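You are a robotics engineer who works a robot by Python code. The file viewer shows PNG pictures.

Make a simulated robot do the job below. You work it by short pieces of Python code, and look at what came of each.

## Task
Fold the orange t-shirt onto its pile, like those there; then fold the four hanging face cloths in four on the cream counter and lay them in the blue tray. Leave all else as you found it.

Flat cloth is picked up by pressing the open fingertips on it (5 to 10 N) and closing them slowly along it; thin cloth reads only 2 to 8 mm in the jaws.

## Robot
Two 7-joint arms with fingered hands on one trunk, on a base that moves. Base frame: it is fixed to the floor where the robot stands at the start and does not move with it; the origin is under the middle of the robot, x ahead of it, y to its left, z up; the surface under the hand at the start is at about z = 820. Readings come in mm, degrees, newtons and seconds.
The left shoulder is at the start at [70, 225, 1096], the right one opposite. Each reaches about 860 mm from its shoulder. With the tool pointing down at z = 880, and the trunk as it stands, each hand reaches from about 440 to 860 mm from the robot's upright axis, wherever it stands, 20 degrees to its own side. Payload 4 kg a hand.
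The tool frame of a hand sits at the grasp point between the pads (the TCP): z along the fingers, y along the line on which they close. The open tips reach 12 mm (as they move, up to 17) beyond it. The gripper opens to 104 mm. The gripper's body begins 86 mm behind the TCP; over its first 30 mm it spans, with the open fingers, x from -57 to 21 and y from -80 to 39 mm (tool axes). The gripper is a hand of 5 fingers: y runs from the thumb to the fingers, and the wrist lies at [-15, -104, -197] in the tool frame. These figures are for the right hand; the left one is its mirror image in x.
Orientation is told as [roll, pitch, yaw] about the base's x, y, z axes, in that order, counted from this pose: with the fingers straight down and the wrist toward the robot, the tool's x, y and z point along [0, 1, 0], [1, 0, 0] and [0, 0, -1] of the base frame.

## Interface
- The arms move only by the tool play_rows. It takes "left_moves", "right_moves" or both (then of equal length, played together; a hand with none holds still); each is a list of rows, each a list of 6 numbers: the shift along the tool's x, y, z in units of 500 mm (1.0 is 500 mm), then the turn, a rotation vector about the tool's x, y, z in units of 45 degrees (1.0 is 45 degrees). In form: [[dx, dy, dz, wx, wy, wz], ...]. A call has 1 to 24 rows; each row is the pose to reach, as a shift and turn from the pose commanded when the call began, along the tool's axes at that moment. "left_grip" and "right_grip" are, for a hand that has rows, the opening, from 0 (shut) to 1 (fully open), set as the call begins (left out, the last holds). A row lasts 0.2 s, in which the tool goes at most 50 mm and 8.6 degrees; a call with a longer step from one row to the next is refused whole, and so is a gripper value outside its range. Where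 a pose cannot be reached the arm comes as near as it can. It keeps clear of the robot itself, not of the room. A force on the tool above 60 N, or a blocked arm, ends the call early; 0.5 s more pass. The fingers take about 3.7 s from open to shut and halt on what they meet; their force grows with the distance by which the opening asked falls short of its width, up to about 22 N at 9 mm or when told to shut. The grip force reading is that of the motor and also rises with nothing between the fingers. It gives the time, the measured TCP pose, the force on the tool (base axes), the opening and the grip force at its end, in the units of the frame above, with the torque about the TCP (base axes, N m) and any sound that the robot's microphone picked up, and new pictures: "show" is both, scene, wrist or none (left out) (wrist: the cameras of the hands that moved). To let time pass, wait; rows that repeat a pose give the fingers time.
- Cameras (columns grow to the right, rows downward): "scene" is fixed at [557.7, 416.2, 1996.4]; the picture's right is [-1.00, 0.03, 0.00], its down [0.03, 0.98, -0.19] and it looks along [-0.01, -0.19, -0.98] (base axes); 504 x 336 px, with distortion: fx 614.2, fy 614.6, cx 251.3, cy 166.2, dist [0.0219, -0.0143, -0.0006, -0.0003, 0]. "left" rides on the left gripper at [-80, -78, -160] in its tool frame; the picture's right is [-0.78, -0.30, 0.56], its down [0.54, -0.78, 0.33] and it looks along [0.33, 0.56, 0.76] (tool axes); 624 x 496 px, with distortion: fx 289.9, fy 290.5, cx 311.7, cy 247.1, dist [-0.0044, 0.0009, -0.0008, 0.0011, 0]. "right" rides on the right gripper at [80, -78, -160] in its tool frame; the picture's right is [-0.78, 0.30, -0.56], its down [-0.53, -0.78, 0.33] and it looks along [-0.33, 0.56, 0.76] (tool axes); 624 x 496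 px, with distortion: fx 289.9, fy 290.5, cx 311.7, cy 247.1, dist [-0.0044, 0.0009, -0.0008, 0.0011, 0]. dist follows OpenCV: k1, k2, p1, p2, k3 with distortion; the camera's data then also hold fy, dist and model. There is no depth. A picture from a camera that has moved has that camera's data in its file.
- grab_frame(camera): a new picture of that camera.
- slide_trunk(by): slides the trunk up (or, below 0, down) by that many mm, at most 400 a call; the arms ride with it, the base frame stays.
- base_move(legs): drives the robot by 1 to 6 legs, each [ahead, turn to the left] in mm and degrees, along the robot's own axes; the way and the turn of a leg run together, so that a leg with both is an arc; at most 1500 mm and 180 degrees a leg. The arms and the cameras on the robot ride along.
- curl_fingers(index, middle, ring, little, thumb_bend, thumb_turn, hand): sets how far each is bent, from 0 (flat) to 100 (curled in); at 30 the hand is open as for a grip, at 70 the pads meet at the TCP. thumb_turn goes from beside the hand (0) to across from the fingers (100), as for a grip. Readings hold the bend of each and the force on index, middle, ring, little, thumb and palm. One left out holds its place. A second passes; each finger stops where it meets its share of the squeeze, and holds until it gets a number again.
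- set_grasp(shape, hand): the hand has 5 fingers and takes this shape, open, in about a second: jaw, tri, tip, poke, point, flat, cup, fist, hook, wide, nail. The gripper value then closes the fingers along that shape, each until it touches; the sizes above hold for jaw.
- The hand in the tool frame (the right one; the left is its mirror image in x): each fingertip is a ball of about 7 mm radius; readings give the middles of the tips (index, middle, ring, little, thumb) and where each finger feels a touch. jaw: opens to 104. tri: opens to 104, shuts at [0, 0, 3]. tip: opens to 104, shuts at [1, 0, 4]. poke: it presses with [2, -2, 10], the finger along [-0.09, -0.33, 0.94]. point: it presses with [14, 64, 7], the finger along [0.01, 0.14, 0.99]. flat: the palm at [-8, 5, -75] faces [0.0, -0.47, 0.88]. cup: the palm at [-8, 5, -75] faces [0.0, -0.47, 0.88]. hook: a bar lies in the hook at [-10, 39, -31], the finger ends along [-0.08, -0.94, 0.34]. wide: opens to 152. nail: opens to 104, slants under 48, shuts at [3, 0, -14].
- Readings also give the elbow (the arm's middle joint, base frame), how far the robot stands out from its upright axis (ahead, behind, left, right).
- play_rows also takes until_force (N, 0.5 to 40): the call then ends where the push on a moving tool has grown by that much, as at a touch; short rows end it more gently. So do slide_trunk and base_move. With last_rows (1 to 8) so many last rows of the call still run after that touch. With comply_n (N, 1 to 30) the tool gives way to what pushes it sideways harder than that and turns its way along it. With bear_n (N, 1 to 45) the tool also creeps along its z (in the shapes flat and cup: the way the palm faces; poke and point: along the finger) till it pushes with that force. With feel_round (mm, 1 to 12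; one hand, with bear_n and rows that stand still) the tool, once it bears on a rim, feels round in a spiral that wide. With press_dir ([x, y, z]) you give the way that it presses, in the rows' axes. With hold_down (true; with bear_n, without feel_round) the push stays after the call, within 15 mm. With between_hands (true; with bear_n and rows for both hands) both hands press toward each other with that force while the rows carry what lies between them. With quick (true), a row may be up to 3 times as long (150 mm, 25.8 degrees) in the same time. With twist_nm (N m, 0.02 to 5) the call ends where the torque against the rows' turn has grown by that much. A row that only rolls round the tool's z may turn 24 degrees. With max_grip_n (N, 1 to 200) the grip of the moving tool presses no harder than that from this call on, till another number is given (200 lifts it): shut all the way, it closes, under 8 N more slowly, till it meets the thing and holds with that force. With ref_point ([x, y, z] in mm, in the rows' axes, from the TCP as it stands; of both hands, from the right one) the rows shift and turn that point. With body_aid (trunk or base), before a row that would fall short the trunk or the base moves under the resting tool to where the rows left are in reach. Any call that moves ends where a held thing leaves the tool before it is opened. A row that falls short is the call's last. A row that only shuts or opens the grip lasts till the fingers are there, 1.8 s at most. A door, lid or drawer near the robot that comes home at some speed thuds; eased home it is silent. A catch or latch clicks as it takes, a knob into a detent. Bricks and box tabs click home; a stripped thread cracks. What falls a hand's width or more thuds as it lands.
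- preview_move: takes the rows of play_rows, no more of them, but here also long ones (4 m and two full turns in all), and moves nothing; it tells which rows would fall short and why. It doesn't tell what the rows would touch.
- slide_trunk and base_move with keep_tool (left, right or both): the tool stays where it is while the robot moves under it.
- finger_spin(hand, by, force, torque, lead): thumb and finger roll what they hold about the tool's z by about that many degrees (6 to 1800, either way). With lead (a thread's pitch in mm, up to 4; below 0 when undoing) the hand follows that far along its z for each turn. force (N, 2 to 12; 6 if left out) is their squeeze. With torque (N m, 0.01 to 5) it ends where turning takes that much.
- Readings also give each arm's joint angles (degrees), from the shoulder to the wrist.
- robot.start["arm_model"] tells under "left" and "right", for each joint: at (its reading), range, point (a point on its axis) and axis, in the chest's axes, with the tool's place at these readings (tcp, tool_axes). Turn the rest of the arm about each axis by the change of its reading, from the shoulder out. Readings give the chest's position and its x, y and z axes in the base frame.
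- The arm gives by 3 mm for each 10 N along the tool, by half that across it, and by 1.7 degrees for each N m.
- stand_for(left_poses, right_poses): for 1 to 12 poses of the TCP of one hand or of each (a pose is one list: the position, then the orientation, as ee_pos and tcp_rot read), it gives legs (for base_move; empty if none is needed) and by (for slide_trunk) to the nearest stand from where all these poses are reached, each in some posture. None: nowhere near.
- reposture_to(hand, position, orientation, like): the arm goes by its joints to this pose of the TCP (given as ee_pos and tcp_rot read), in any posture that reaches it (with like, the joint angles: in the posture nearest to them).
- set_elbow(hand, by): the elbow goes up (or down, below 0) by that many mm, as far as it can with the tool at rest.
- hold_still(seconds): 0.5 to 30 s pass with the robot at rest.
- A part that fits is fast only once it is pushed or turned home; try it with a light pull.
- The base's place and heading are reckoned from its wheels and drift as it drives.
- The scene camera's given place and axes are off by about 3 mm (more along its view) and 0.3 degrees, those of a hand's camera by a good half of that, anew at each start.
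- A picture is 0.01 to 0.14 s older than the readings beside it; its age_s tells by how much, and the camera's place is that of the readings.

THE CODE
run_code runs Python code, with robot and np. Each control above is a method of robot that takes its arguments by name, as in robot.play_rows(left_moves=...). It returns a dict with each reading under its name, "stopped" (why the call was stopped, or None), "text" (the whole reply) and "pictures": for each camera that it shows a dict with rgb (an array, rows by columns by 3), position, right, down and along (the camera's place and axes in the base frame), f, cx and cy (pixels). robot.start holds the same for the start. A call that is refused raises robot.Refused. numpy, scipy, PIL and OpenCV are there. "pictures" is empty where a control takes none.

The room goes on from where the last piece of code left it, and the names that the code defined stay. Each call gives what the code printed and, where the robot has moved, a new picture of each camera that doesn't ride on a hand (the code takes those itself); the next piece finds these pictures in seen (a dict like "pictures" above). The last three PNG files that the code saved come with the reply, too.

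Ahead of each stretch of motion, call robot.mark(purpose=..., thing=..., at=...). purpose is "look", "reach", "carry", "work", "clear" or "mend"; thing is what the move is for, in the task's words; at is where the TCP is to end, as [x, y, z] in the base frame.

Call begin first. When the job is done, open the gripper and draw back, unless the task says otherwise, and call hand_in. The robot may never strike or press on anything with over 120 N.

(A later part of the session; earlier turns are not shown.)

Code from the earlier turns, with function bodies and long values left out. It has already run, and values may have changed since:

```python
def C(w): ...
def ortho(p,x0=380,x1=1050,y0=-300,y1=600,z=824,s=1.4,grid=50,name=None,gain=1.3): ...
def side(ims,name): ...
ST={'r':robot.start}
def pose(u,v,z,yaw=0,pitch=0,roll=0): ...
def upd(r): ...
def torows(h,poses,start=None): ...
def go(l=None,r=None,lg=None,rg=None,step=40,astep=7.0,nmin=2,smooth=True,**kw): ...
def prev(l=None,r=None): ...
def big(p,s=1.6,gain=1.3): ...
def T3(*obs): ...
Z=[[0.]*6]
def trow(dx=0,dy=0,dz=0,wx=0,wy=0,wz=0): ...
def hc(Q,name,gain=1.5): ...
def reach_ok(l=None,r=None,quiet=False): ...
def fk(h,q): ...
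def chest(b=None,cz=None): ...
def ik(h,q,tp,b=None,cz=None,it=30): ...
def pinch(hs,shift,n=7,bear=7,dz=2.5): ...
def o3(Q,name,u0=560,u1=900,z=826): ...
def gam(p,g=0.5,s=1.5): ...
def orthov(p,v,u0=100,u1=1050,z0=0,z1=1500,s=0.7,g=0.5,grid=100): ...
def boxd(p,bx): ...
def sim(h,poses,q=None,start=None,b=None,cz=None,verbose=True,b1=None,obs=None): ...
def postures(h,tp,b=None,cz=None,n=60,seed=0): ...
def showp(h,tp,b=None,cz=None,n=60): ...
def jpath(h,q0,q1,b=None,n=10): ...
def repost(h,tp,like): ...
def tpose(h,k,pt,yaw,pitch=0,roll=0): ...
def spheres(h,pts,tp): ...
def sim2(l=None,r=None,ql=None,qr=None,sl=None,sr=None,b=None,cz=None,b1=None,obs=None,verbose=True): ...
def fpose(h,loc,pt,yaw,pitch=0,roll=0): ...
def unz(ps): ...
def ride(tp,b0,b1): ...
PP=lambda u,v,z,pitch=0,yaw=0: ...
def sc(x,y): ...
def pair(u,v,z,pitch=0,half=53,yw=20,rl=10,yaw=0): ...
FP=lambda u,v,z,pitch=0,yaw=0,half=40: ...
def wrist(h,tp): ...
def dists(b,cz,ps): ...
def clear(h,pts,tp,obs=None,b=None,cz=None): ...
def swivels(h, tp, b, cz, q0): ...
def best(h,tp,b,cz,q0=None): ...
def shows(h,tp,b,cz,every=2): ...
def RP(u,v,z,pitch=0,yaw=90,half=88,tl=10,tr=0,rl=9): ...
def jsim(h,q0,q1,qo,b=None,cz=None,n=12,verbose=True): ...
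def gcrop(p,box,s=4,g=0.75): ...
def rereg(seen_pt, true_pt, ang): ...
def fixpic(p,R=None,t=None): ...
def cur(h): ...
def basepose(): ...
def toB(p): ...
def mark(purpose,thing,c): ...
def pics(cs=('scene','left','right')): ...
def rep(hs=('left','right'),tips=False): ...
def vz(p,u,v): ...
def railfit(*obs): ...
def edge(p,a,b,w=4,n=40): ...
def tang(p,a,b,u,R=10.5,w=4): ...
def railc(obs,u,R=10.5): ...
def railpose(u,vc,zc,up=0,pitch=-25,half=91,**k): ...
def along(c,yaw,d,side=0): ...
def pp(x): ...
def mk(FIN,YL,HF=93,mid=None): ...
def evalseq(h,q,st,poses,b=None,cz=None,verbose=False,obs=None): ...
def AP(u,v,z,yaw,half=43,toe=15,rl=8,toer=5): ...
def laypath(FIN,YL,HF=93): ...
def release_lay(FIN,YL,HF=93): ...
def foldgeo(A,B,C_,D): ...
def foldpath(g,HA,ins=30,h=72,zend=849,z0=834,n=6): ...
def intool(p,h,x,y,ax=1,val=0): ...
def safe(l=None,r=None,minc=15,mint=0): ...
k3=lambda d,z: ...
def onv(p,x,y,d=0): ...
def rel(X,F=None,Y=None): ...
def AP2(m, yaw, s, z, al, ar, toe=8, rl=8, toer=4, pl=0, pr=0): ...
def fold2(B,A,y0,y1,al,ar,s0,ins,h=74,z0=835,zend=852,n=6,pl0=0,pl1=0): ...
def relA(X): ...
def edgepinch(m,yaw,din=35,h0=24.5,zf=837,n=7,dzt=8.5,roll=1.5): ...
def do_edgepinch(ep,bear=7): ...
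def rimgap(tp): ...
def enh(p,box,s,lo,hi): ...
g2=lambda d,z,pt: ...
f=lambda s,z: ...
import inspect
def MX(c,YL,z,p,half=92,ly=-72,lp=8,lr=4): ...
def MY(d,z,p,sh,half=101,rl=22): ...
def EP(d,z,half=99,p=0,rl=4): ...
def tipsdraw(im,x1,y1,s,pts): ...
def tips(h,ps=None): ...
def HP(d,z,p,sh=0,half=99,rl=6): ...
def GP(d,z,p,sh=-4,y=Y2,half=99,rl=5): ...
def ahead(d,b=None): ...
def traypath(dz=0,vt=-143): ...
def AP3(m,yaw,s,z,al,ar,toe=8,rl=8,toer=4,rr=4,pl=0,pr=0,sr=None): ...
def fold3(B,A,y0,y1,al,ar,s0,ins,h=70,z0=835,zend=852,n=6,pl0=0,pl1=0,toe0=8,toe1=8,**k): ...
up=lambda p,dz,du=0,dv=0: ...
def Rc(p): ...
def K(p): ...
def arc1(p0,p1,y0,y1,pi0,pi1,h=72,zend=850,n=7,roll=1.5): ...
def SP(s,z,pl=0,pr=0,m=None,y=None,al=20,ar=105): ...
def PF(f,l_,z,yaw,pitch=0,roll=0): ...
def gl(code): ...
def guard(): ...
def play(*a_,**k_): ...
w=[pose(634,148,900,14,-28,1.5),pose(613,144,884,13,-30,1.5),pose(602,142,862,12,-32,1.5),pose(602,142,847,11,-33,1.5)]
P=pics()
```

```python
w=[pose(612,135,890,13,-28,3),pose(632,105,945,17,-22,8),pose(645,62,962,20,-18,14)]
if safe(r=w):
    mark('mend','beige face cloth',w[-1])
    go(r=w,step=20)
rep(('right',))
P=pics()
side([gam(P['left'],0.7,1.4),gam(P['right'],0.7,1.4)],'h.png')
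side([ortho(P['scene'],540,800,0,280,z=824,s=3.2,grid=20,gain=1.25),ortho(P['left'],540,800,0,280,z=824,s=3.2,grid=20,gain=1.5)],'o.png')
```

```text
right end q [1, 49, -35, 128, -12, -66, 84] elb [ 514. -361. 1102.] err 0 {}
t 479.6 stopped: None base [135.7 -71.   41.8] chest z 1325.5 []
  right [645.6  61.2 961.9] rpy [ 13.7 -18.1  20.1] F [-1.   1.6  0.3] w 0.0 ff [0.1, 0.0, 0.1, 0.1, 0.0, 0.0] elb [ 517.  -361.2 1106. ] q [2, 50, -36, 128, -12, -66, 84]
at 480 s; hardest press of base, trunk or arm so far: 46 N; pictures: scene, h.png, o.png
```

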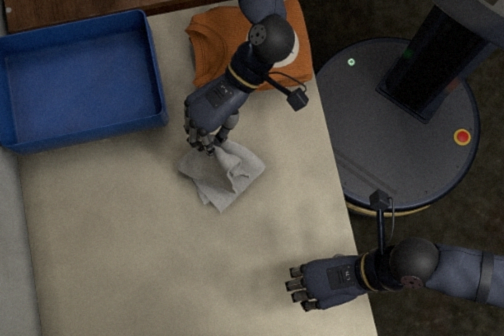

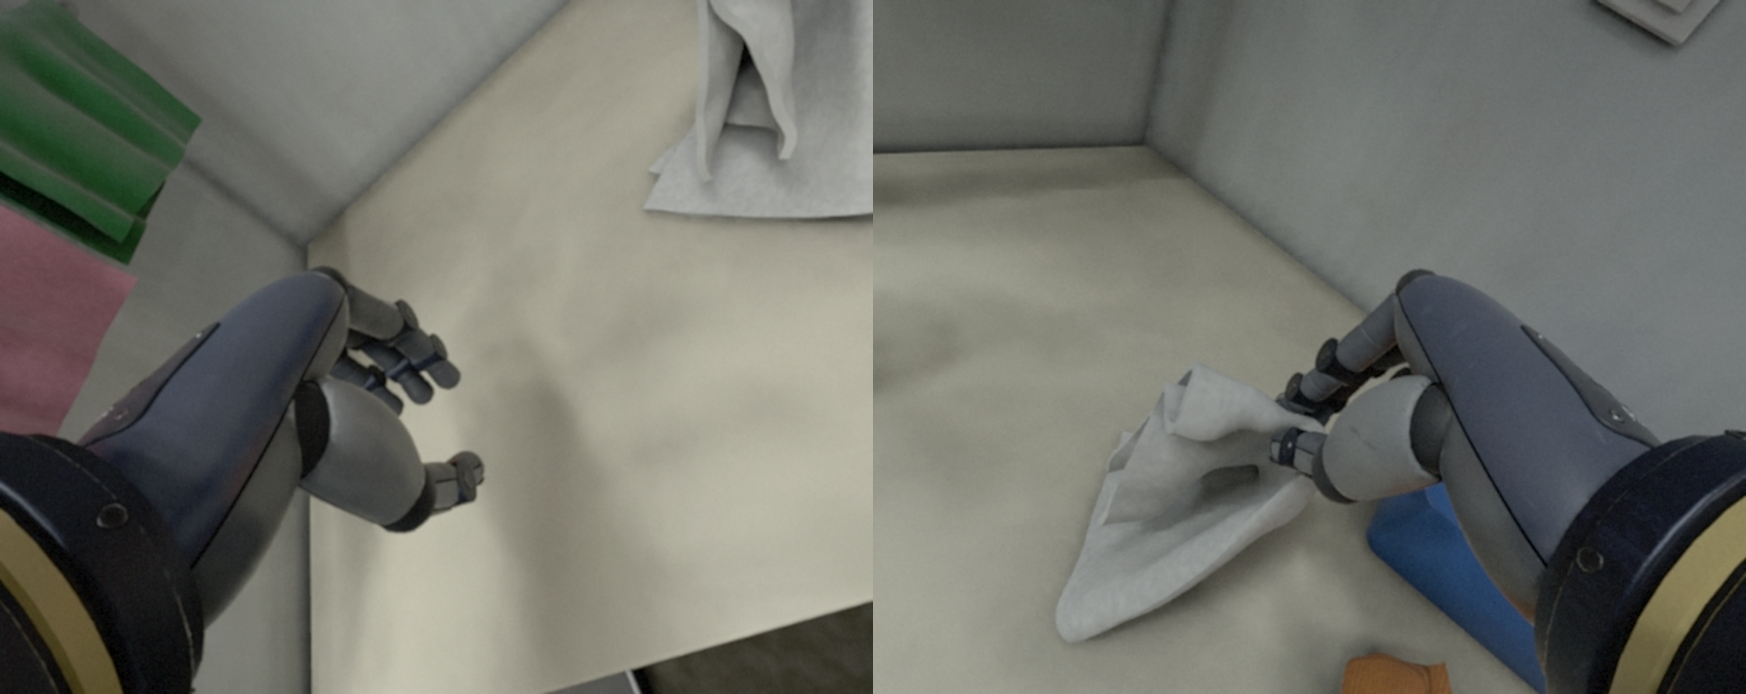

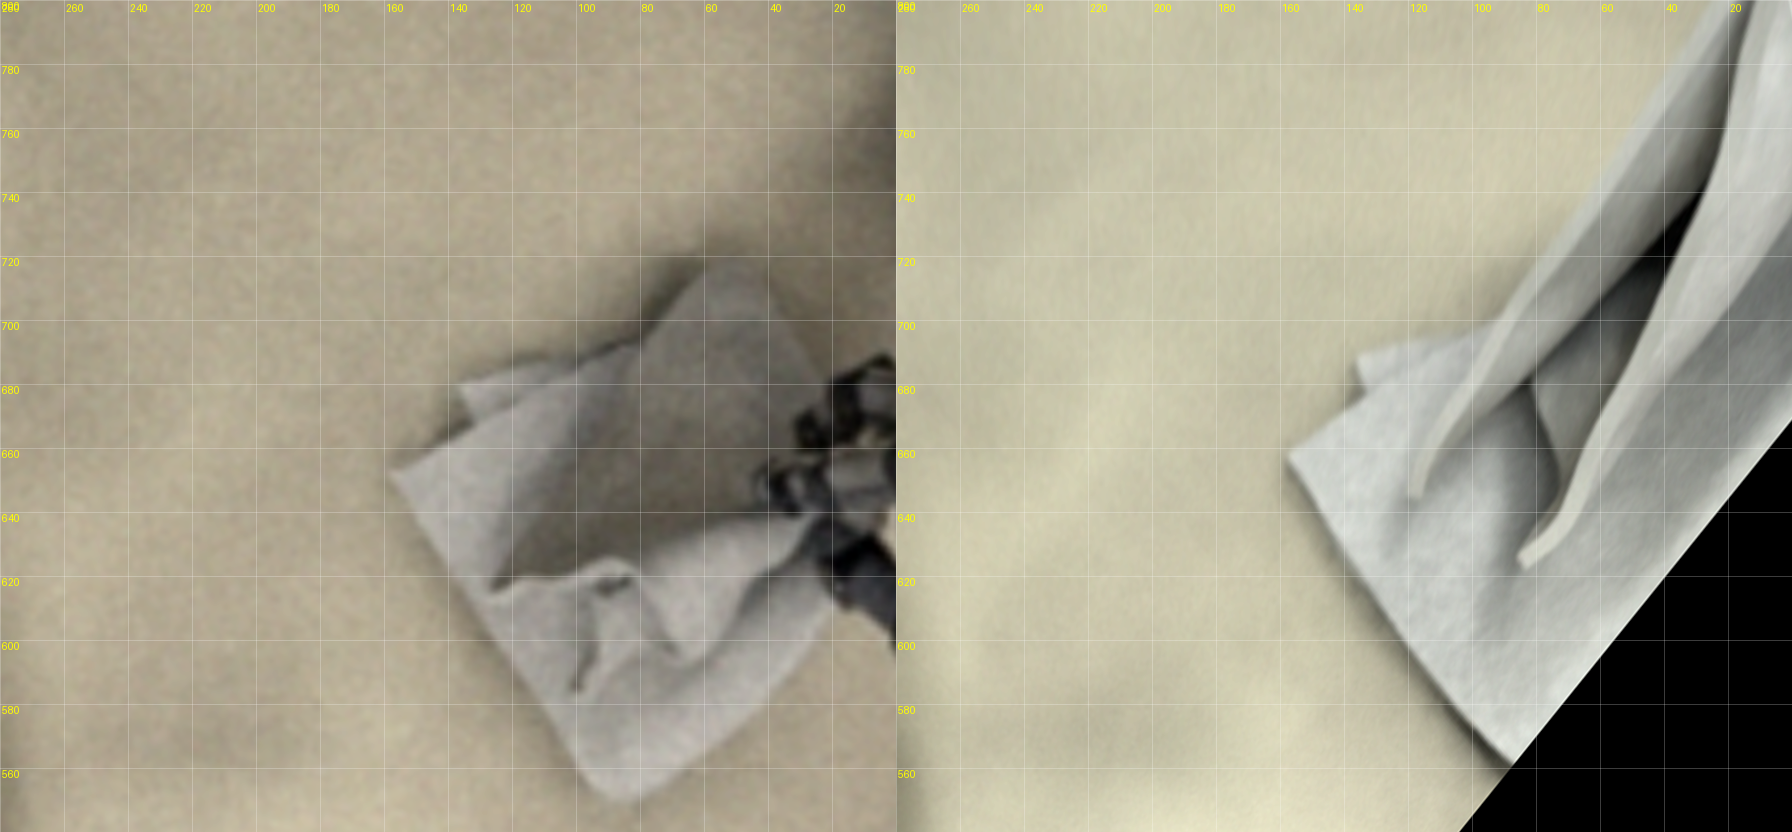

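```python
def epinch(h,m,yaw,din=35,h0=24.5,zf=837,n=7,dzt=8.5,roll=1.5,out='thumb'):
    # m: point on the edge, yaw: direction into the cloth; the inner digit stays put on top, the outer one sweeps the counter
    res=[];sg=1 if out=='thumb' else -1
    for hh in np.r_[np.linspace(h0,8.5,n+1),8.5,8.5,8.5]:
        th=np.arcsin(dzt/(2*hh));a_=din-hh*np.cos(th)-3.5*np.sin(th);z_=zf-hh*np.sin(th)+3.5*np.cos(th)
        res.append(pose(*along(m,yaw,a_),z_,yaw=yaw if sg>0 else yaw+180,pitch=-sg*np.degrees(th),roll=roll))
    return res
epl=epinch('left',(637,144),-50,din=34,h0=23.5,zf=832.3,n=6,dzt=4.2,roll=0)
lw=[pose(570,235,905,-28,-8,0),(epl[0][0]+[-10,14,30],epl[0][1])]
print([np.round(t_,1).tolist() for t_ in tips('left',epl[0])])
if safe(l=lw+[epl[0],epl[-1],pose(600,110,900,-45,-12,0),pose(555,95,945,-40,-12,0)],mint=-8):
    mark('mend','beige face cloth',epl[-1])
    go(l=lw,lg=0.31,step=30)
rep(tips=True)
P=pics()
side([gam(P['left'],0.7,1.4),gam(P['right'],0.7,1.4)],'h.png')
tipsdraw(ortho(P['left'],560,740,40,220,z=825,s=5,grid=20,gain=1.6),740,220,5,tips('left',epl[0])).save('o.png')
```

```text
[[653.5, 114.8, 831.7], [667.2, 126.0, 831.9], [679.6, 136.6, 835.2], [691.3, 145.8, 847.8], [628.4, 154.7, 828.5]]
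left end q [77, 11, -113, 93, 60, -18, 18] elb [ 246.  388. 1246.] err 0 {'torso': -1}
t 482.0 stopped: None base [135.7 -71.   41.8] chest z 1324.8 []
  left [633.3 149.  863.7] rpy [ -0.3  -5.  -50.2] F [ 0.4  1.8 -0.2] w 32.3 ff [0.1, 0.0, 0.1, 0.1, 0.0, 0.1] elb [ 284.   296.7 1169. ] q [62, -5, -95, 44, 110, -41, -61]
    tips [[643.4, 127.6, 862.0], [656.9, 138.7, 861.8], [670.2, 148.6, 865.8], [681.1, 158.5, 877.6], [618.2, 167.6, 858.6]]
  right [645.6  61.9 961.7] rpy [ 14.3 -18.   19.8] F [-1.6  1.9  0.7] w 0.0 ff [0.1, 0.1, 0.1, 0.1, 0.0, 0.0] elb [ 516.8 -362.2 1105. ] q [2, 50, -36, 128, -11, -66, 85]
    tips [[648.0, 71.2, 960.6], [654.1, 57.7, 955.7], [656.1, 37.6, 956.3], [662.4, 21.1, 963.7], [634.7, 58.7, 954.0]]
at 482 s; hardest press of base, trunk or arm so far: 46 N; pictures: scene, h.png, o.png
```

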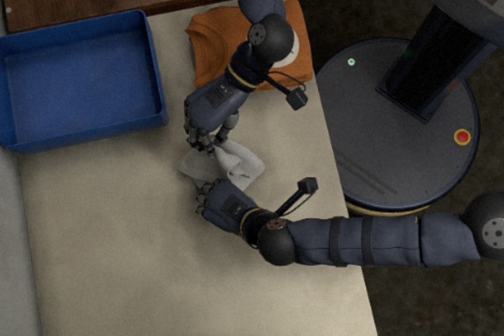

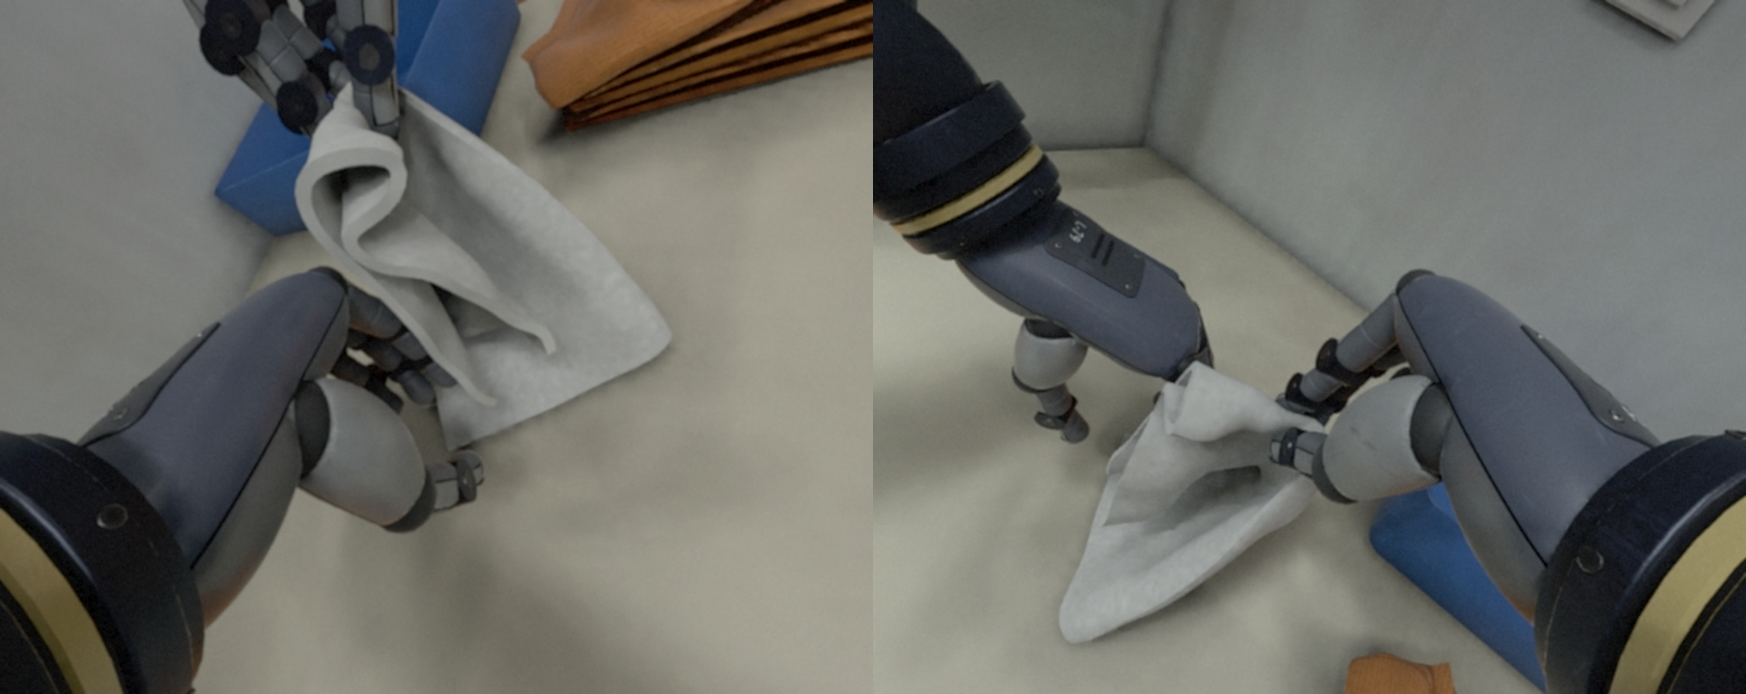

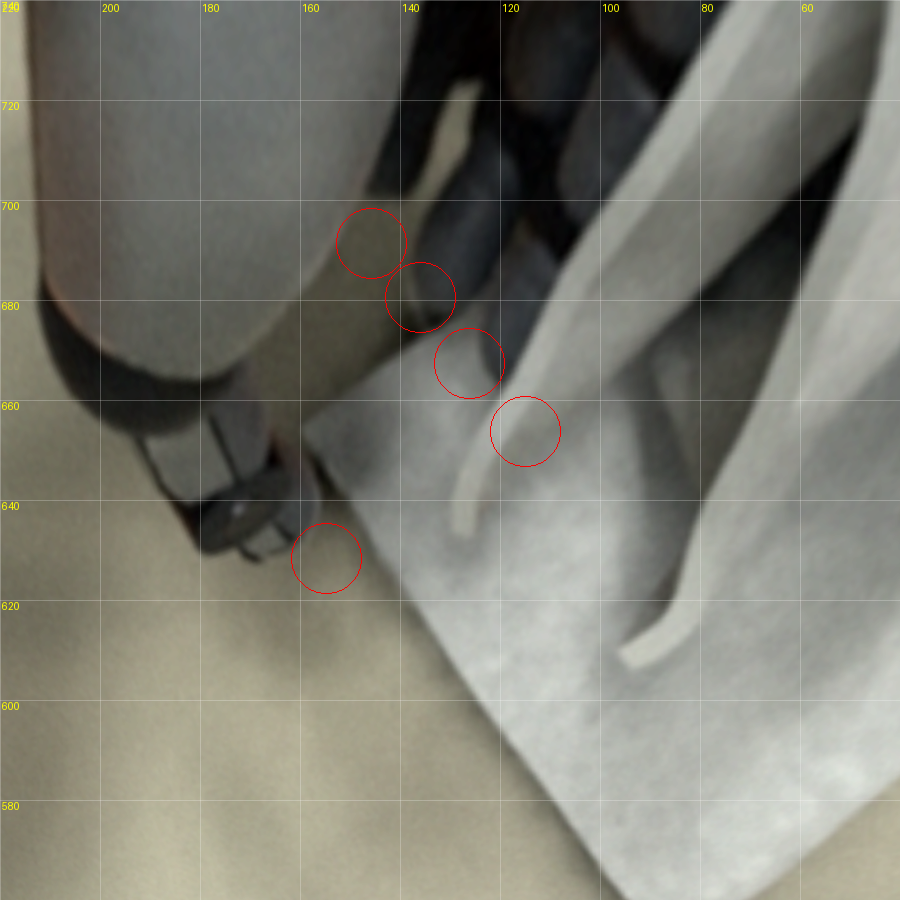

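```python
def do_epinch(eps,bear=7,look=None):
    hs=list(eps)
    go(**{h[0]:(eps[h][0][0]+[0,0,2],eps[h][0][1]) for h in hs},step=18)
    upd(robot.play_rows(**{h+'_moves':[trow(dz=1.5),trow(dz=2.5),trow(dz=2.5)] for h in hs},bear_n=bear))
    if min(C(ST['r'][h+'_ft_force'])[2] for h in hs)<4: upd(robot.play_rows(**{h+'_moves':Z*3 for h in hs},bear_n=bear))
    rep(hs,tips=True)
    if look: look()
    dz_={h:min(cur(h)[0][2]-eps[h][0][0][2],0) for h in hs}
    play({h:[(p_+[0,0,dz_[h]],R_) for p_,R_ in eps[h][1:]] for h in hs},**{h[0]+'g':0.0 for h in hs},bear_n=bear)
    rep(hs,tips=True)
epl=epinch('left',(640,143),-50,din=34,h0=23.5,zf=832.3,n=6,dzt=4.2,roll=0)
do_epinch({'left':epl},bear=6)
P=pics()
side([gcrop(P['left'],(230,190,450,400),4,0.6),gcrop(P['right'],(100,220,320,430),4,0.6)],'h.png')
```

```text
t 484.5 stopped: None base [135.6 -70.9  41.8] chest z 1324.9 []
  left [646.5 134.7 834.6] rpy [ -0.   -5.7 -50.2] F [-2.2  2.9  6.9] w 32.6 ff [0.1, 0.1, 0.1, 0.1, 3.5, 0.0] elb [ 299.1  246.1 1153. ] q [57, -14, -90, 28, 112, -43, -73]
    tips [[657.3, 114.1, 832.8], [670.2, 123.8, 833.2], [683.4, 134.4, 837.2], [694.1, 144.3, 849.0], [631.4, 153.3, 829.2]]
t 486.8 stopped: None base [135.7 -71.   41.8] chest z 1324.8 []
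  left [656.3 124.5 835.9] rpy [  0.2 -13.9 -49.8] F [1.3 2.1 6.1] w 0.0 ff [0.1, 0.0, 0.1, 0.0, 0.0, 0.0] elb [ 293.3  238.2 1140. ] q [54, -14, -82, 25, 117, -43, -85]
    tips [[658.2, 114.8, 832.7], [668.5, 125.7, 832.8], [677.9, 142.1, 835.5], [688.5, 153.2, 847.8], [652.5, 131.0, 830.8]]
at 487 s; hardest press of base, trunk or arm so far: 46 N; pictures: scene, h.png
```

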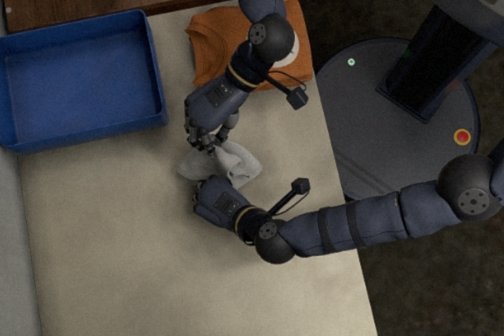

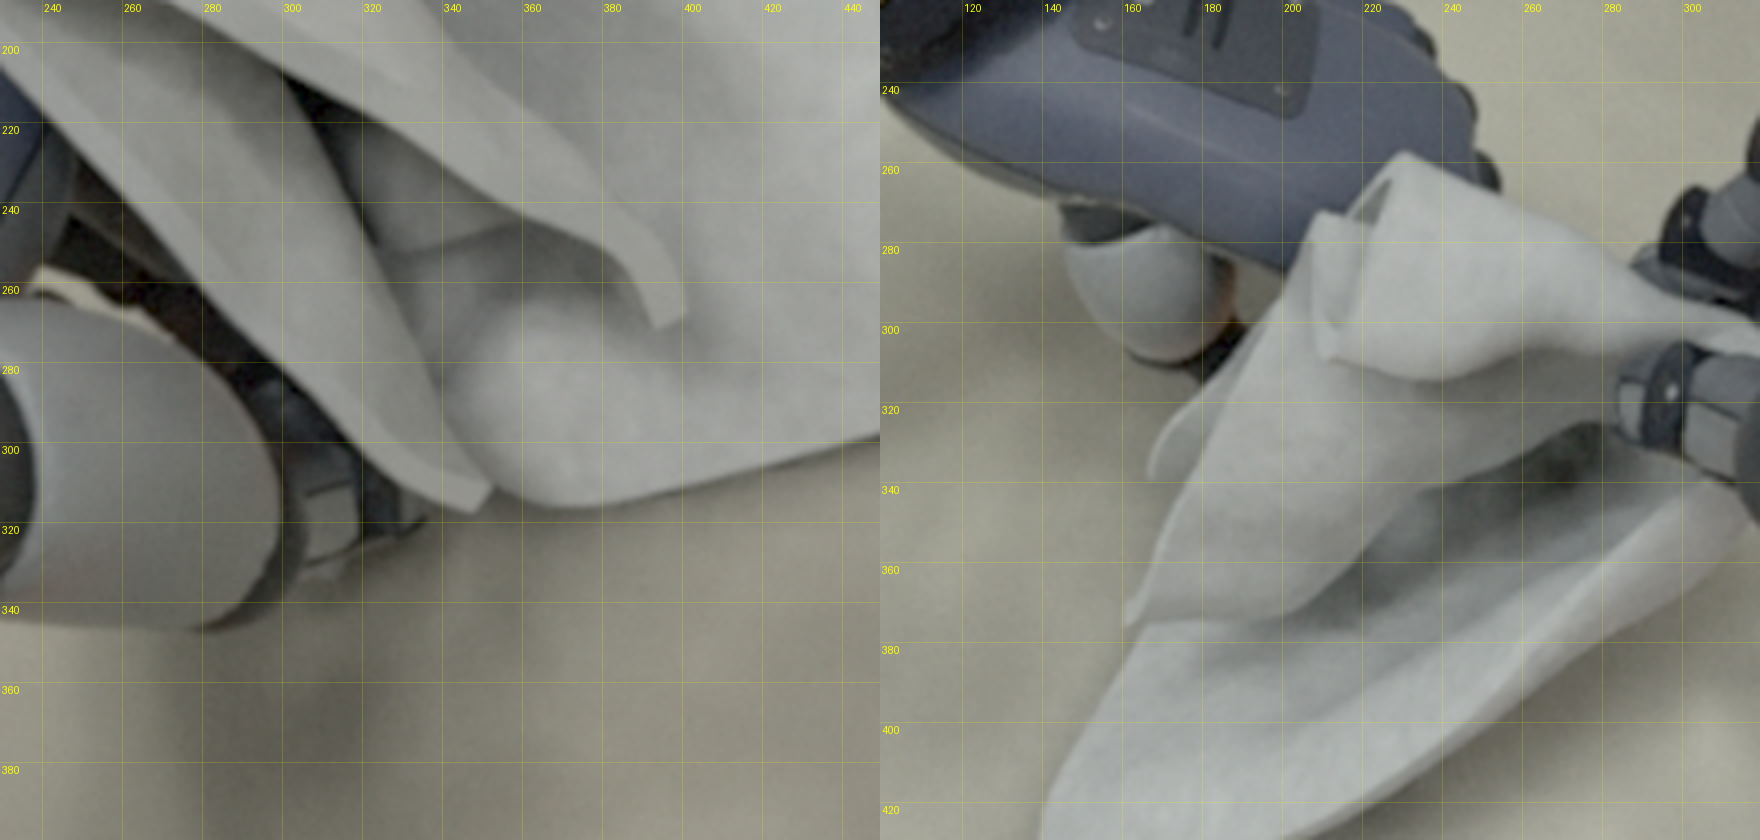

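```python
w=[pose(648,132,858,-49,-14,0),pose(622,150,885,-44,-14,0)]
if safe(l=w,mint=-8): go(l=w,step=16)
rep(('left',))
P=pics()
side([gam(P['left'],0.7,1.4),gam(P['right'],0.7,1.4)],'h.png')
ortho(P['scene'],520,780,0,280,z=824,s=3.2,grid=20,gain=1.25,name='o.png')
```

```text
left end q [60, 5, -93, 61, 107, -30, -54] elb [ 244.  341. 1159.] err 0 {'torso': 9}
t 488.5 stopped: None base [135.6 -70.9  41.8] chest z 1325.7 []
  left [621.5 150.3 882.3] rpy [ -0.2 -14.1 -43.9] F [-0.5  2.3 -2.9] w 0.0 ff [0.1, 0.1, 0.0, 0.0, 0.0, 0.0] elb [ 243.3  338.9 1158. ] q [60, 5, -93, 60, 108, -30, -56]
at 489 s; hardest press of base, trunk or arm so far: 46 N; pictures: scene, h.png, o.png
```

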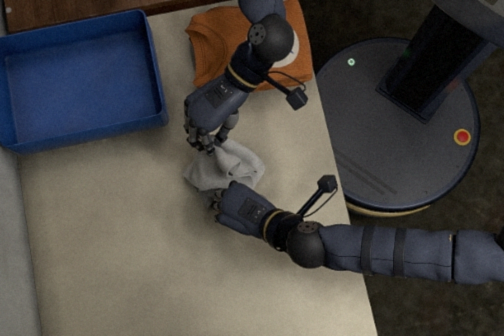

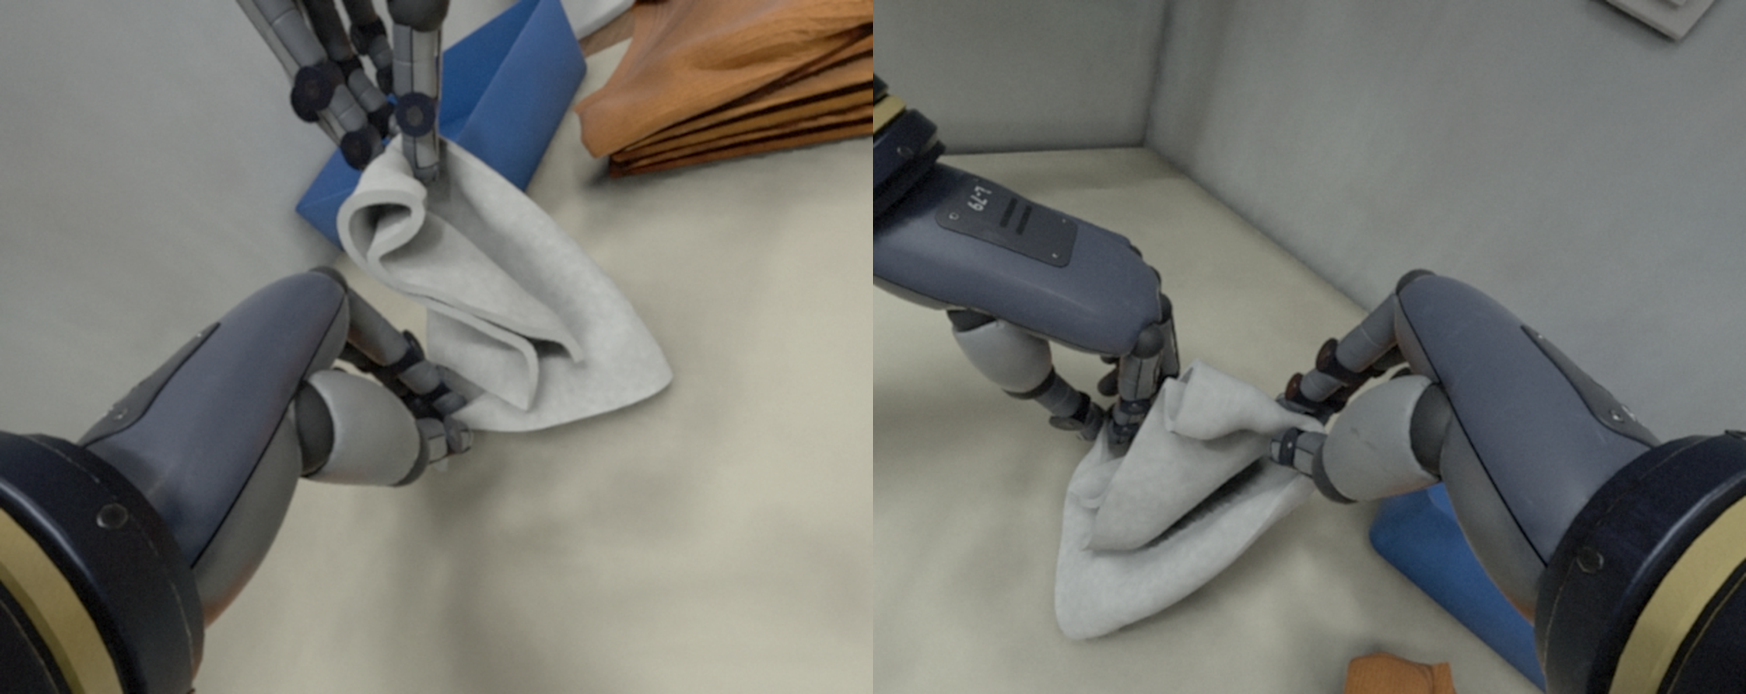

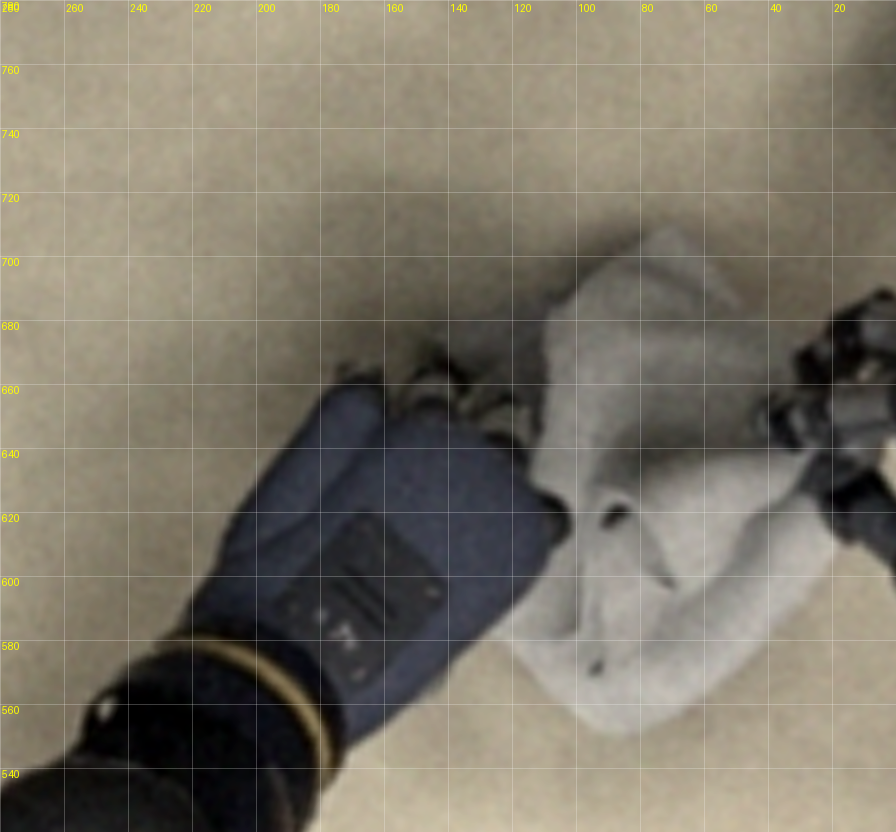

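```python
w=[pose(650,52,915,22,-18,12)]
w2=[pose(668,40,925,35,-12,8),pose(690,60,935,70,-6,4)];l2=[pose(590,155,900,-42,-12,0),pose(545,158,910,-40,-10,0)]
if safe(r=w+w2) and safe(l=l2,mint=-8):
    mark('mend','beige face cloth',w2[-1])
    go(r=w,step=20)
    go(r=[pose(654,50,914,22,-16,12)],rg=0.33,nmin=5)
    go(l2,w2,step=22)
rep()
P=pics()
side([gam(P['left'],0.7,1.4),gam(P['right'],0.7,1.4)],'h.png')
side([ortho(P['scene'],500,760,0,280,z=824,s=3.2,grid=20,gain=1.25),ortho(P['right'],500,760,0,280,z=824,s=3.2,grid=20,gain=1.6)],'o.png')
```

```text
right end q [35, 67, -62, 107, 58, -31, 15] elb [ 604. -354. 1214.] err 0 {'fan': 25}
left end q [74, 16, -113, 88, 84, -16, -12] elb [ 217.  404. 1231.] err 0 {}
t 493.6 stopped: None base [135.6 -70.9  41.8] chest z 1325.2 []
  left [545.4 158.1 910.4] rpy [  0.1  -9.7 -40.1] F [-0.9  1.5 -0.7] w 0.0 ff [0.0, 0.0, 0.0, 0.0, 0.0, 0.0] elb [ 214.7  402.7 1227. ] q [74, 16, -111, 87, 84, -18, -13]
  right [689.8  60.  934.8] rpy [ 4.  -6.  69.7] F [-0.3  0.3 -0.2] w 34.3 ff [0.0, 0.0, 0.0, 0.1, 0.0, 0.1] elb [ 600.6 -354.6 1210. ] q [34, 67, -60, 106, 58, -32, 15]
at 494 s; hardest press of base, trunk or arm so far: 46 N; pictures: scene, h.png, o.png
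```

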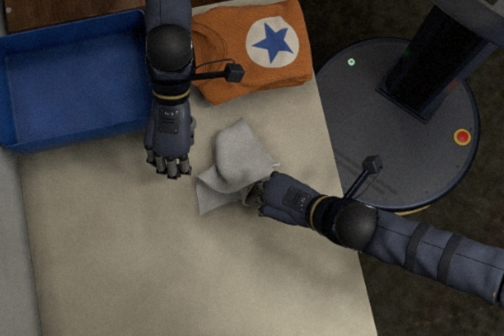

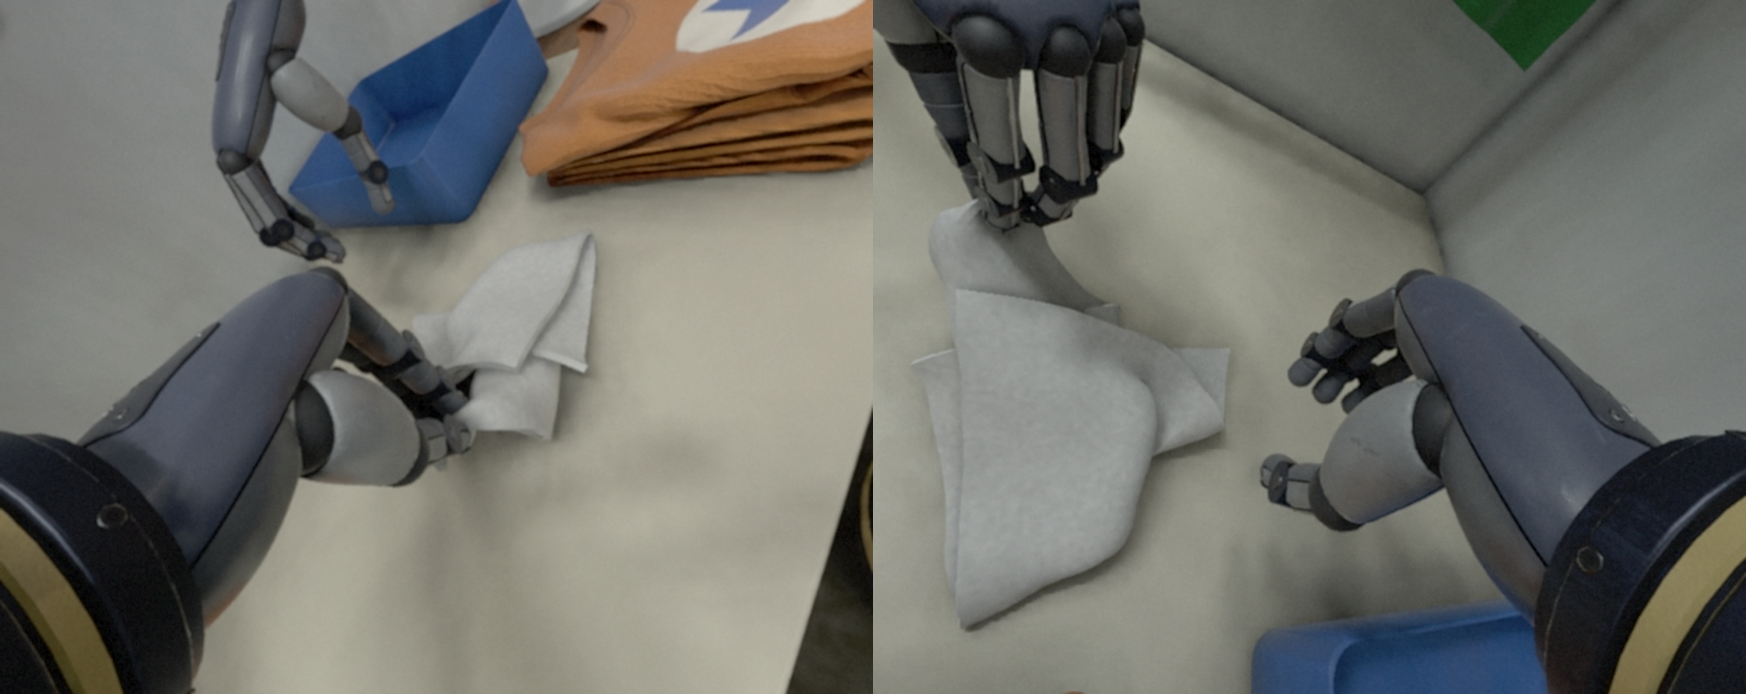

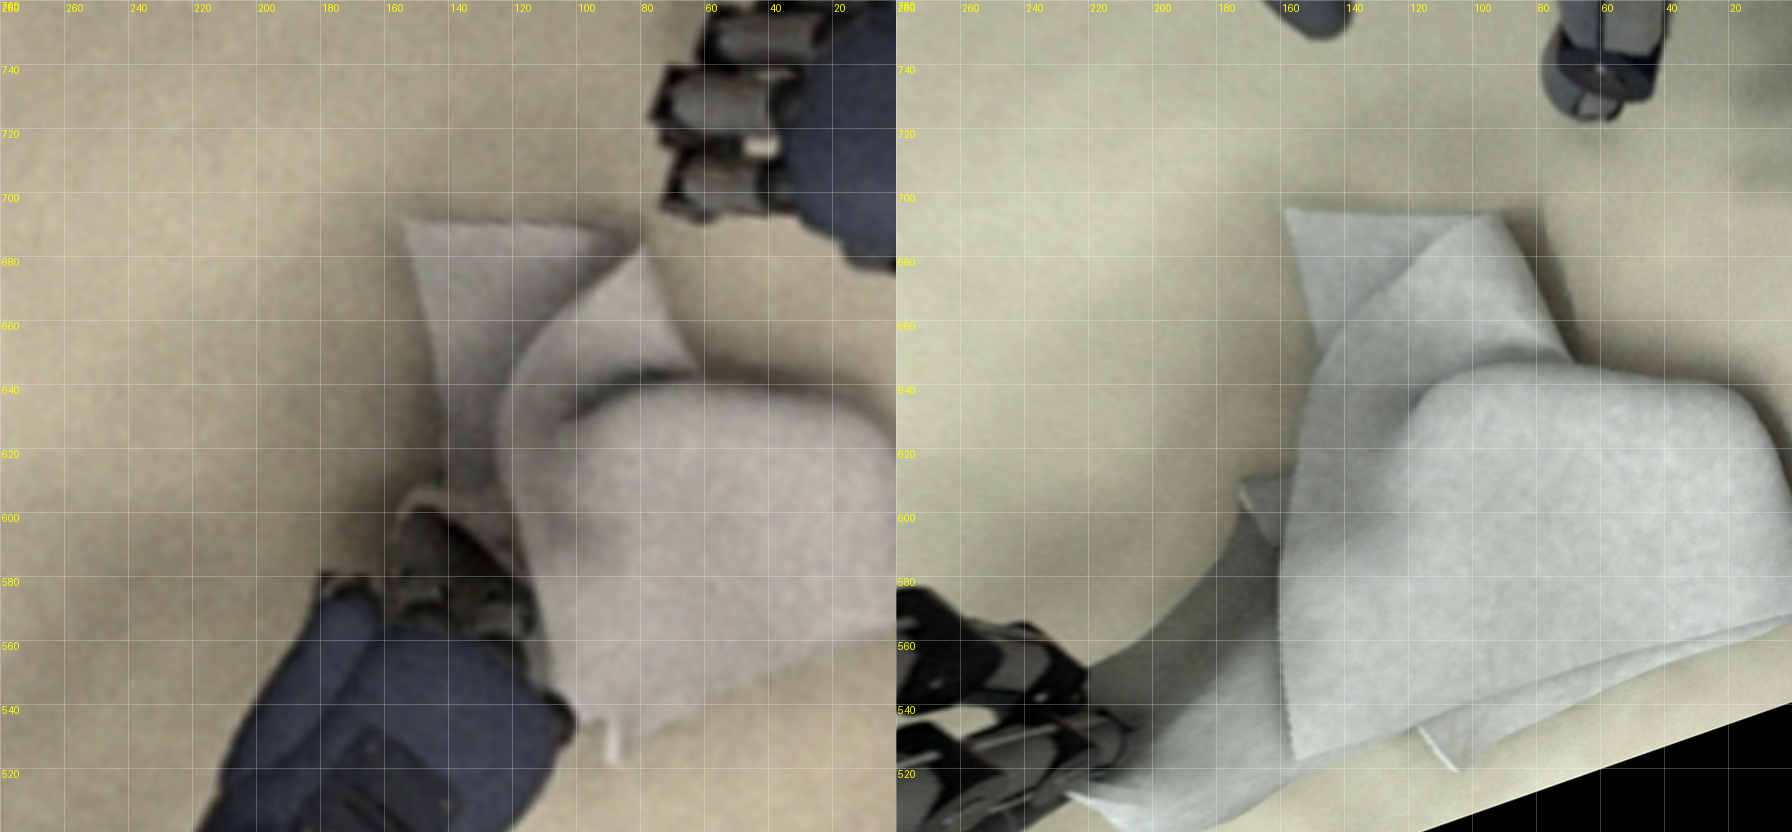

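```python
epr=epinch('right',(674,153),-82,din=32,h0=22.5,zf=830.5,n=6,dzt=2.2,roll=1.5,out='fingers')
rw=[pose(680,115,900,82,-2,2),(epr[0][0]+[0,0,24],epr[0][1])]
print(evalseq('right',ST['r']['right_joint angles'],cur('right'),rw+[epr[0],epr[-1]],verbose=True)[0])
for q_ in swivels('right',ST['r']['right_joint angles'],cur('right')) if False else []: pass
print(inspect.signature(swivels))
```

```text
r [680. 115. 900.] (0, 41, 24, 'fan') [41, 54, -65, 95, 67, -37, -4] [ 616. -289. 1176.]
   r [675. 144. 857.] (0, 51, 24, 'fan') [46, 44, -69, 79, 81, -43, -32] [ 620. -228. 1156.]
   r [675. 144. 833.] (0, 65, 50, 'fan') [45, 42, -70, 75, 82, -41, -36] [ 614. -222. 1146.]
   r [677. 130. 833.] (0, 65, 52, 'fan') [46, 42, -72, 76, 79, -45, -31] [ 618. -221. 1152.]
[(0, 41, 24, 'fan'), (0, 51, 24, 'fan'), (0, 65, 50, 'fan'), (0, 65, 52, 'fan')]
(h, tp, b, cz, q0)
at 494 s; hardest press of base, trunk or arm so far: 46 N; pictures: none, as the robot has not moved
```

```python
mark('mend','beige face cloth',epr[-1])
upd(robot.set_elbow(hand='right',by=-90));rep(('right',))
if safe(r=rw+[epr[0],epr[-1]]):
    go(r=rw,rg=0.29,step=28)
    P=pics(('right',))
    tipsdraw(ortho(P['right'],590,750,60,220,z=824,s=5,grid=20,gain=1.6),750,220,5,tips('right',epr[0])).save('o.png')
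    rep(tips=True)
```

```text
t 495.1 stopped: None base [135.7 -71.   41.8] chest z 1325.0 []
  right [689.7  60.1 934.9] rpy [ 4.1 -6.  69.7] F [-1.1  0.8  0.4] w 34.3 ff [0.0, 0.0, 0.0, 0.0, 0.0, 0.0] elb [ 545.4 -349.2 1123. ] q [9, 52, -22, 106, 57, -49, -2]
right end q [31, 35, -43, 76, 64, -59, -37] elb [ 572. -219. 1093.] err 0 {}
t 497.0 stopped: None base [135.6 -70.9  41.8] chest z 1325.0 []
  left [545.6 158.5 910.3] rpy [  0.1  -9.7 -40.1] F [ 0.1  1.2 -0.4] w 0.0 ff [0.1, 0.0, 0.0, 0.0, 0.0, 0.1] elb [ 214.7  402.7 1227. ] q [74, 16, -111, 87, 84, -18, -13]
    tips [[548.9, 149.5, 906.4], [557.2, 162.0, 906.7], [563.9, 179.6, 909.8], [573.1, 191.8, 922.2], [540.5, 164.5, 905.7]]
  right [674.3 143.9 856.5] rpy [ 1.7  2.7 98.6] F [0.9 1.4 0.6] w 31.3 ff [0.0, 0.1, 0.0, 0.0, 0.0, 0.0] elb [ 571.  -222.8 1094. ] q [31, 35, -40, 79, 67, -59, -39]
    tips [[664.5, 163.7, 852.0], [681.7, 167.2, 850.9], [698.9, 169.6, 855.5], [713.2, 175.3, 866.2], [677.6, 121.0, 854.2]]
at 497 s; hardest press of base, trunk or arm so far: 46 N; pictures: scene, o.png
```

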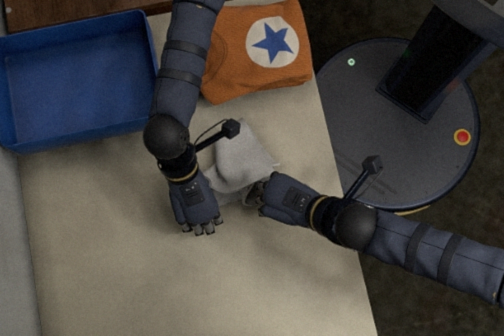

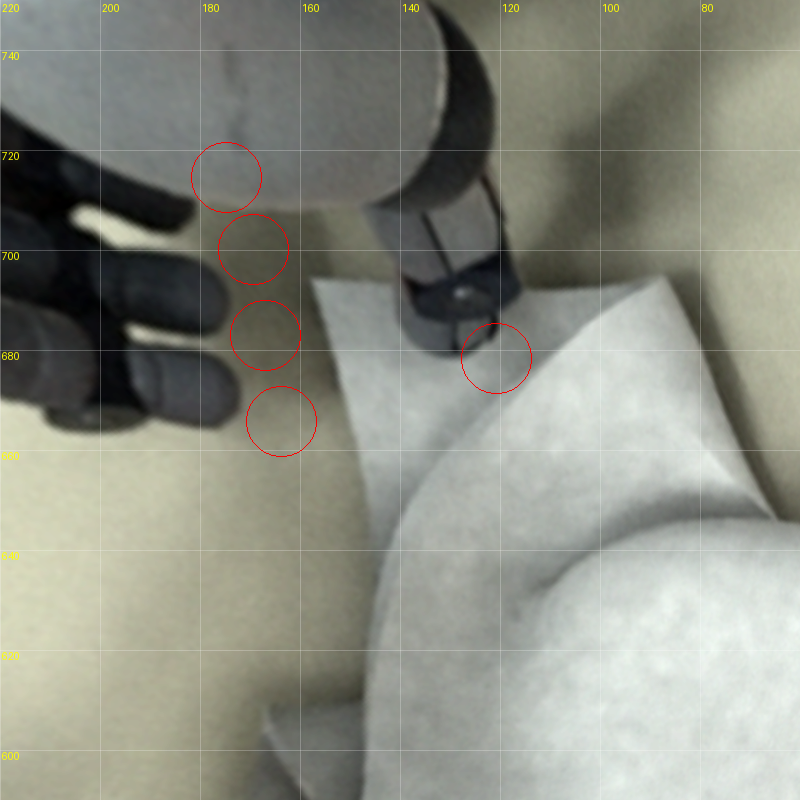

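```python
do_epinch({'right':epr},bear=6)
pr_,Rr_=cur('right')
go(r=(pr_+[0,4,30],Rr_),step=12)
rep()
P=pics()
side([gam(P['left'],0.7,1.4),gam(P['right'],0.7,1.4)],'h.png')
```

```text
t 499.0 stopped: None base [135.6 -70.9  41.8] chest z 1325.0 []
  right [675.6 143.8 832.1] rpy [ 1.3  2.9 97.6] F [0.5 1.1 4.7] w 32.0 ff [0.6, 0.4, 0.0, 0.0, 0.1, 0.0] elb [ 564.1 -217.1 1087. ] q [30, 33, -41, 75, 66, -56, -41]
    tips [[666.2, 163.8, 827.5], [683.4, 167.0, 826.5], [700.6, 169.1, 831.3], [715.0, 174.6, 842.1], [678.5, 120.8, 829.9]]
t 501.3 stopped: None base [135.6 -70.9  41.8] chest z 1324.9 []
  right [677.3 131.  833.4] rpy [ 1.6  7.2 97.7] F [1.4 2.2 6.4] w 0.0 ff [0.0, 0.1, 0.0, 0.0, 0.0, 0.0] elb [ 569.2 -217.2 1092. ] q [31, 34, -42, 76, 64, -59, -38]
    tips [[671.0, 135.5, 827.7], [687.7, 134.4, 829.3], [705.3, 135.3, 831.7], [720.1, 138.5, 844.2], [678.8, 121.0, 830.4]]
t 502.4 stopped: None base [135.7 -71.   41.8] chest z 1325.0 []
  left [545.4 158.4 910.3] rpy [  0.1  -9.7 -40.1] F [-0.3  0.8 -0.5] w 0.0 ff [0.1, 0.1, 0.0, 0.0, 0.1, 0.0] elb [ 213.8  402.9 1227. ] q [74, 16, -111, 87, 84, -18, -13]
  right [677.4 134.1 860. ] rpy [ 1.6  7.3 97.8] F [-0.3  0.9 -1.7] w 0.0 ff [0.1, 0.0, 0.1, 0.0, 0.1, 0.0] elb [ 575.6 -220.7 1099. ] q [32, 35, -42, 80, 64, -62, -35]
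at 502 s; hardest press of base, trunk or arm so far: 46 N; pictures: scene, h.png
```

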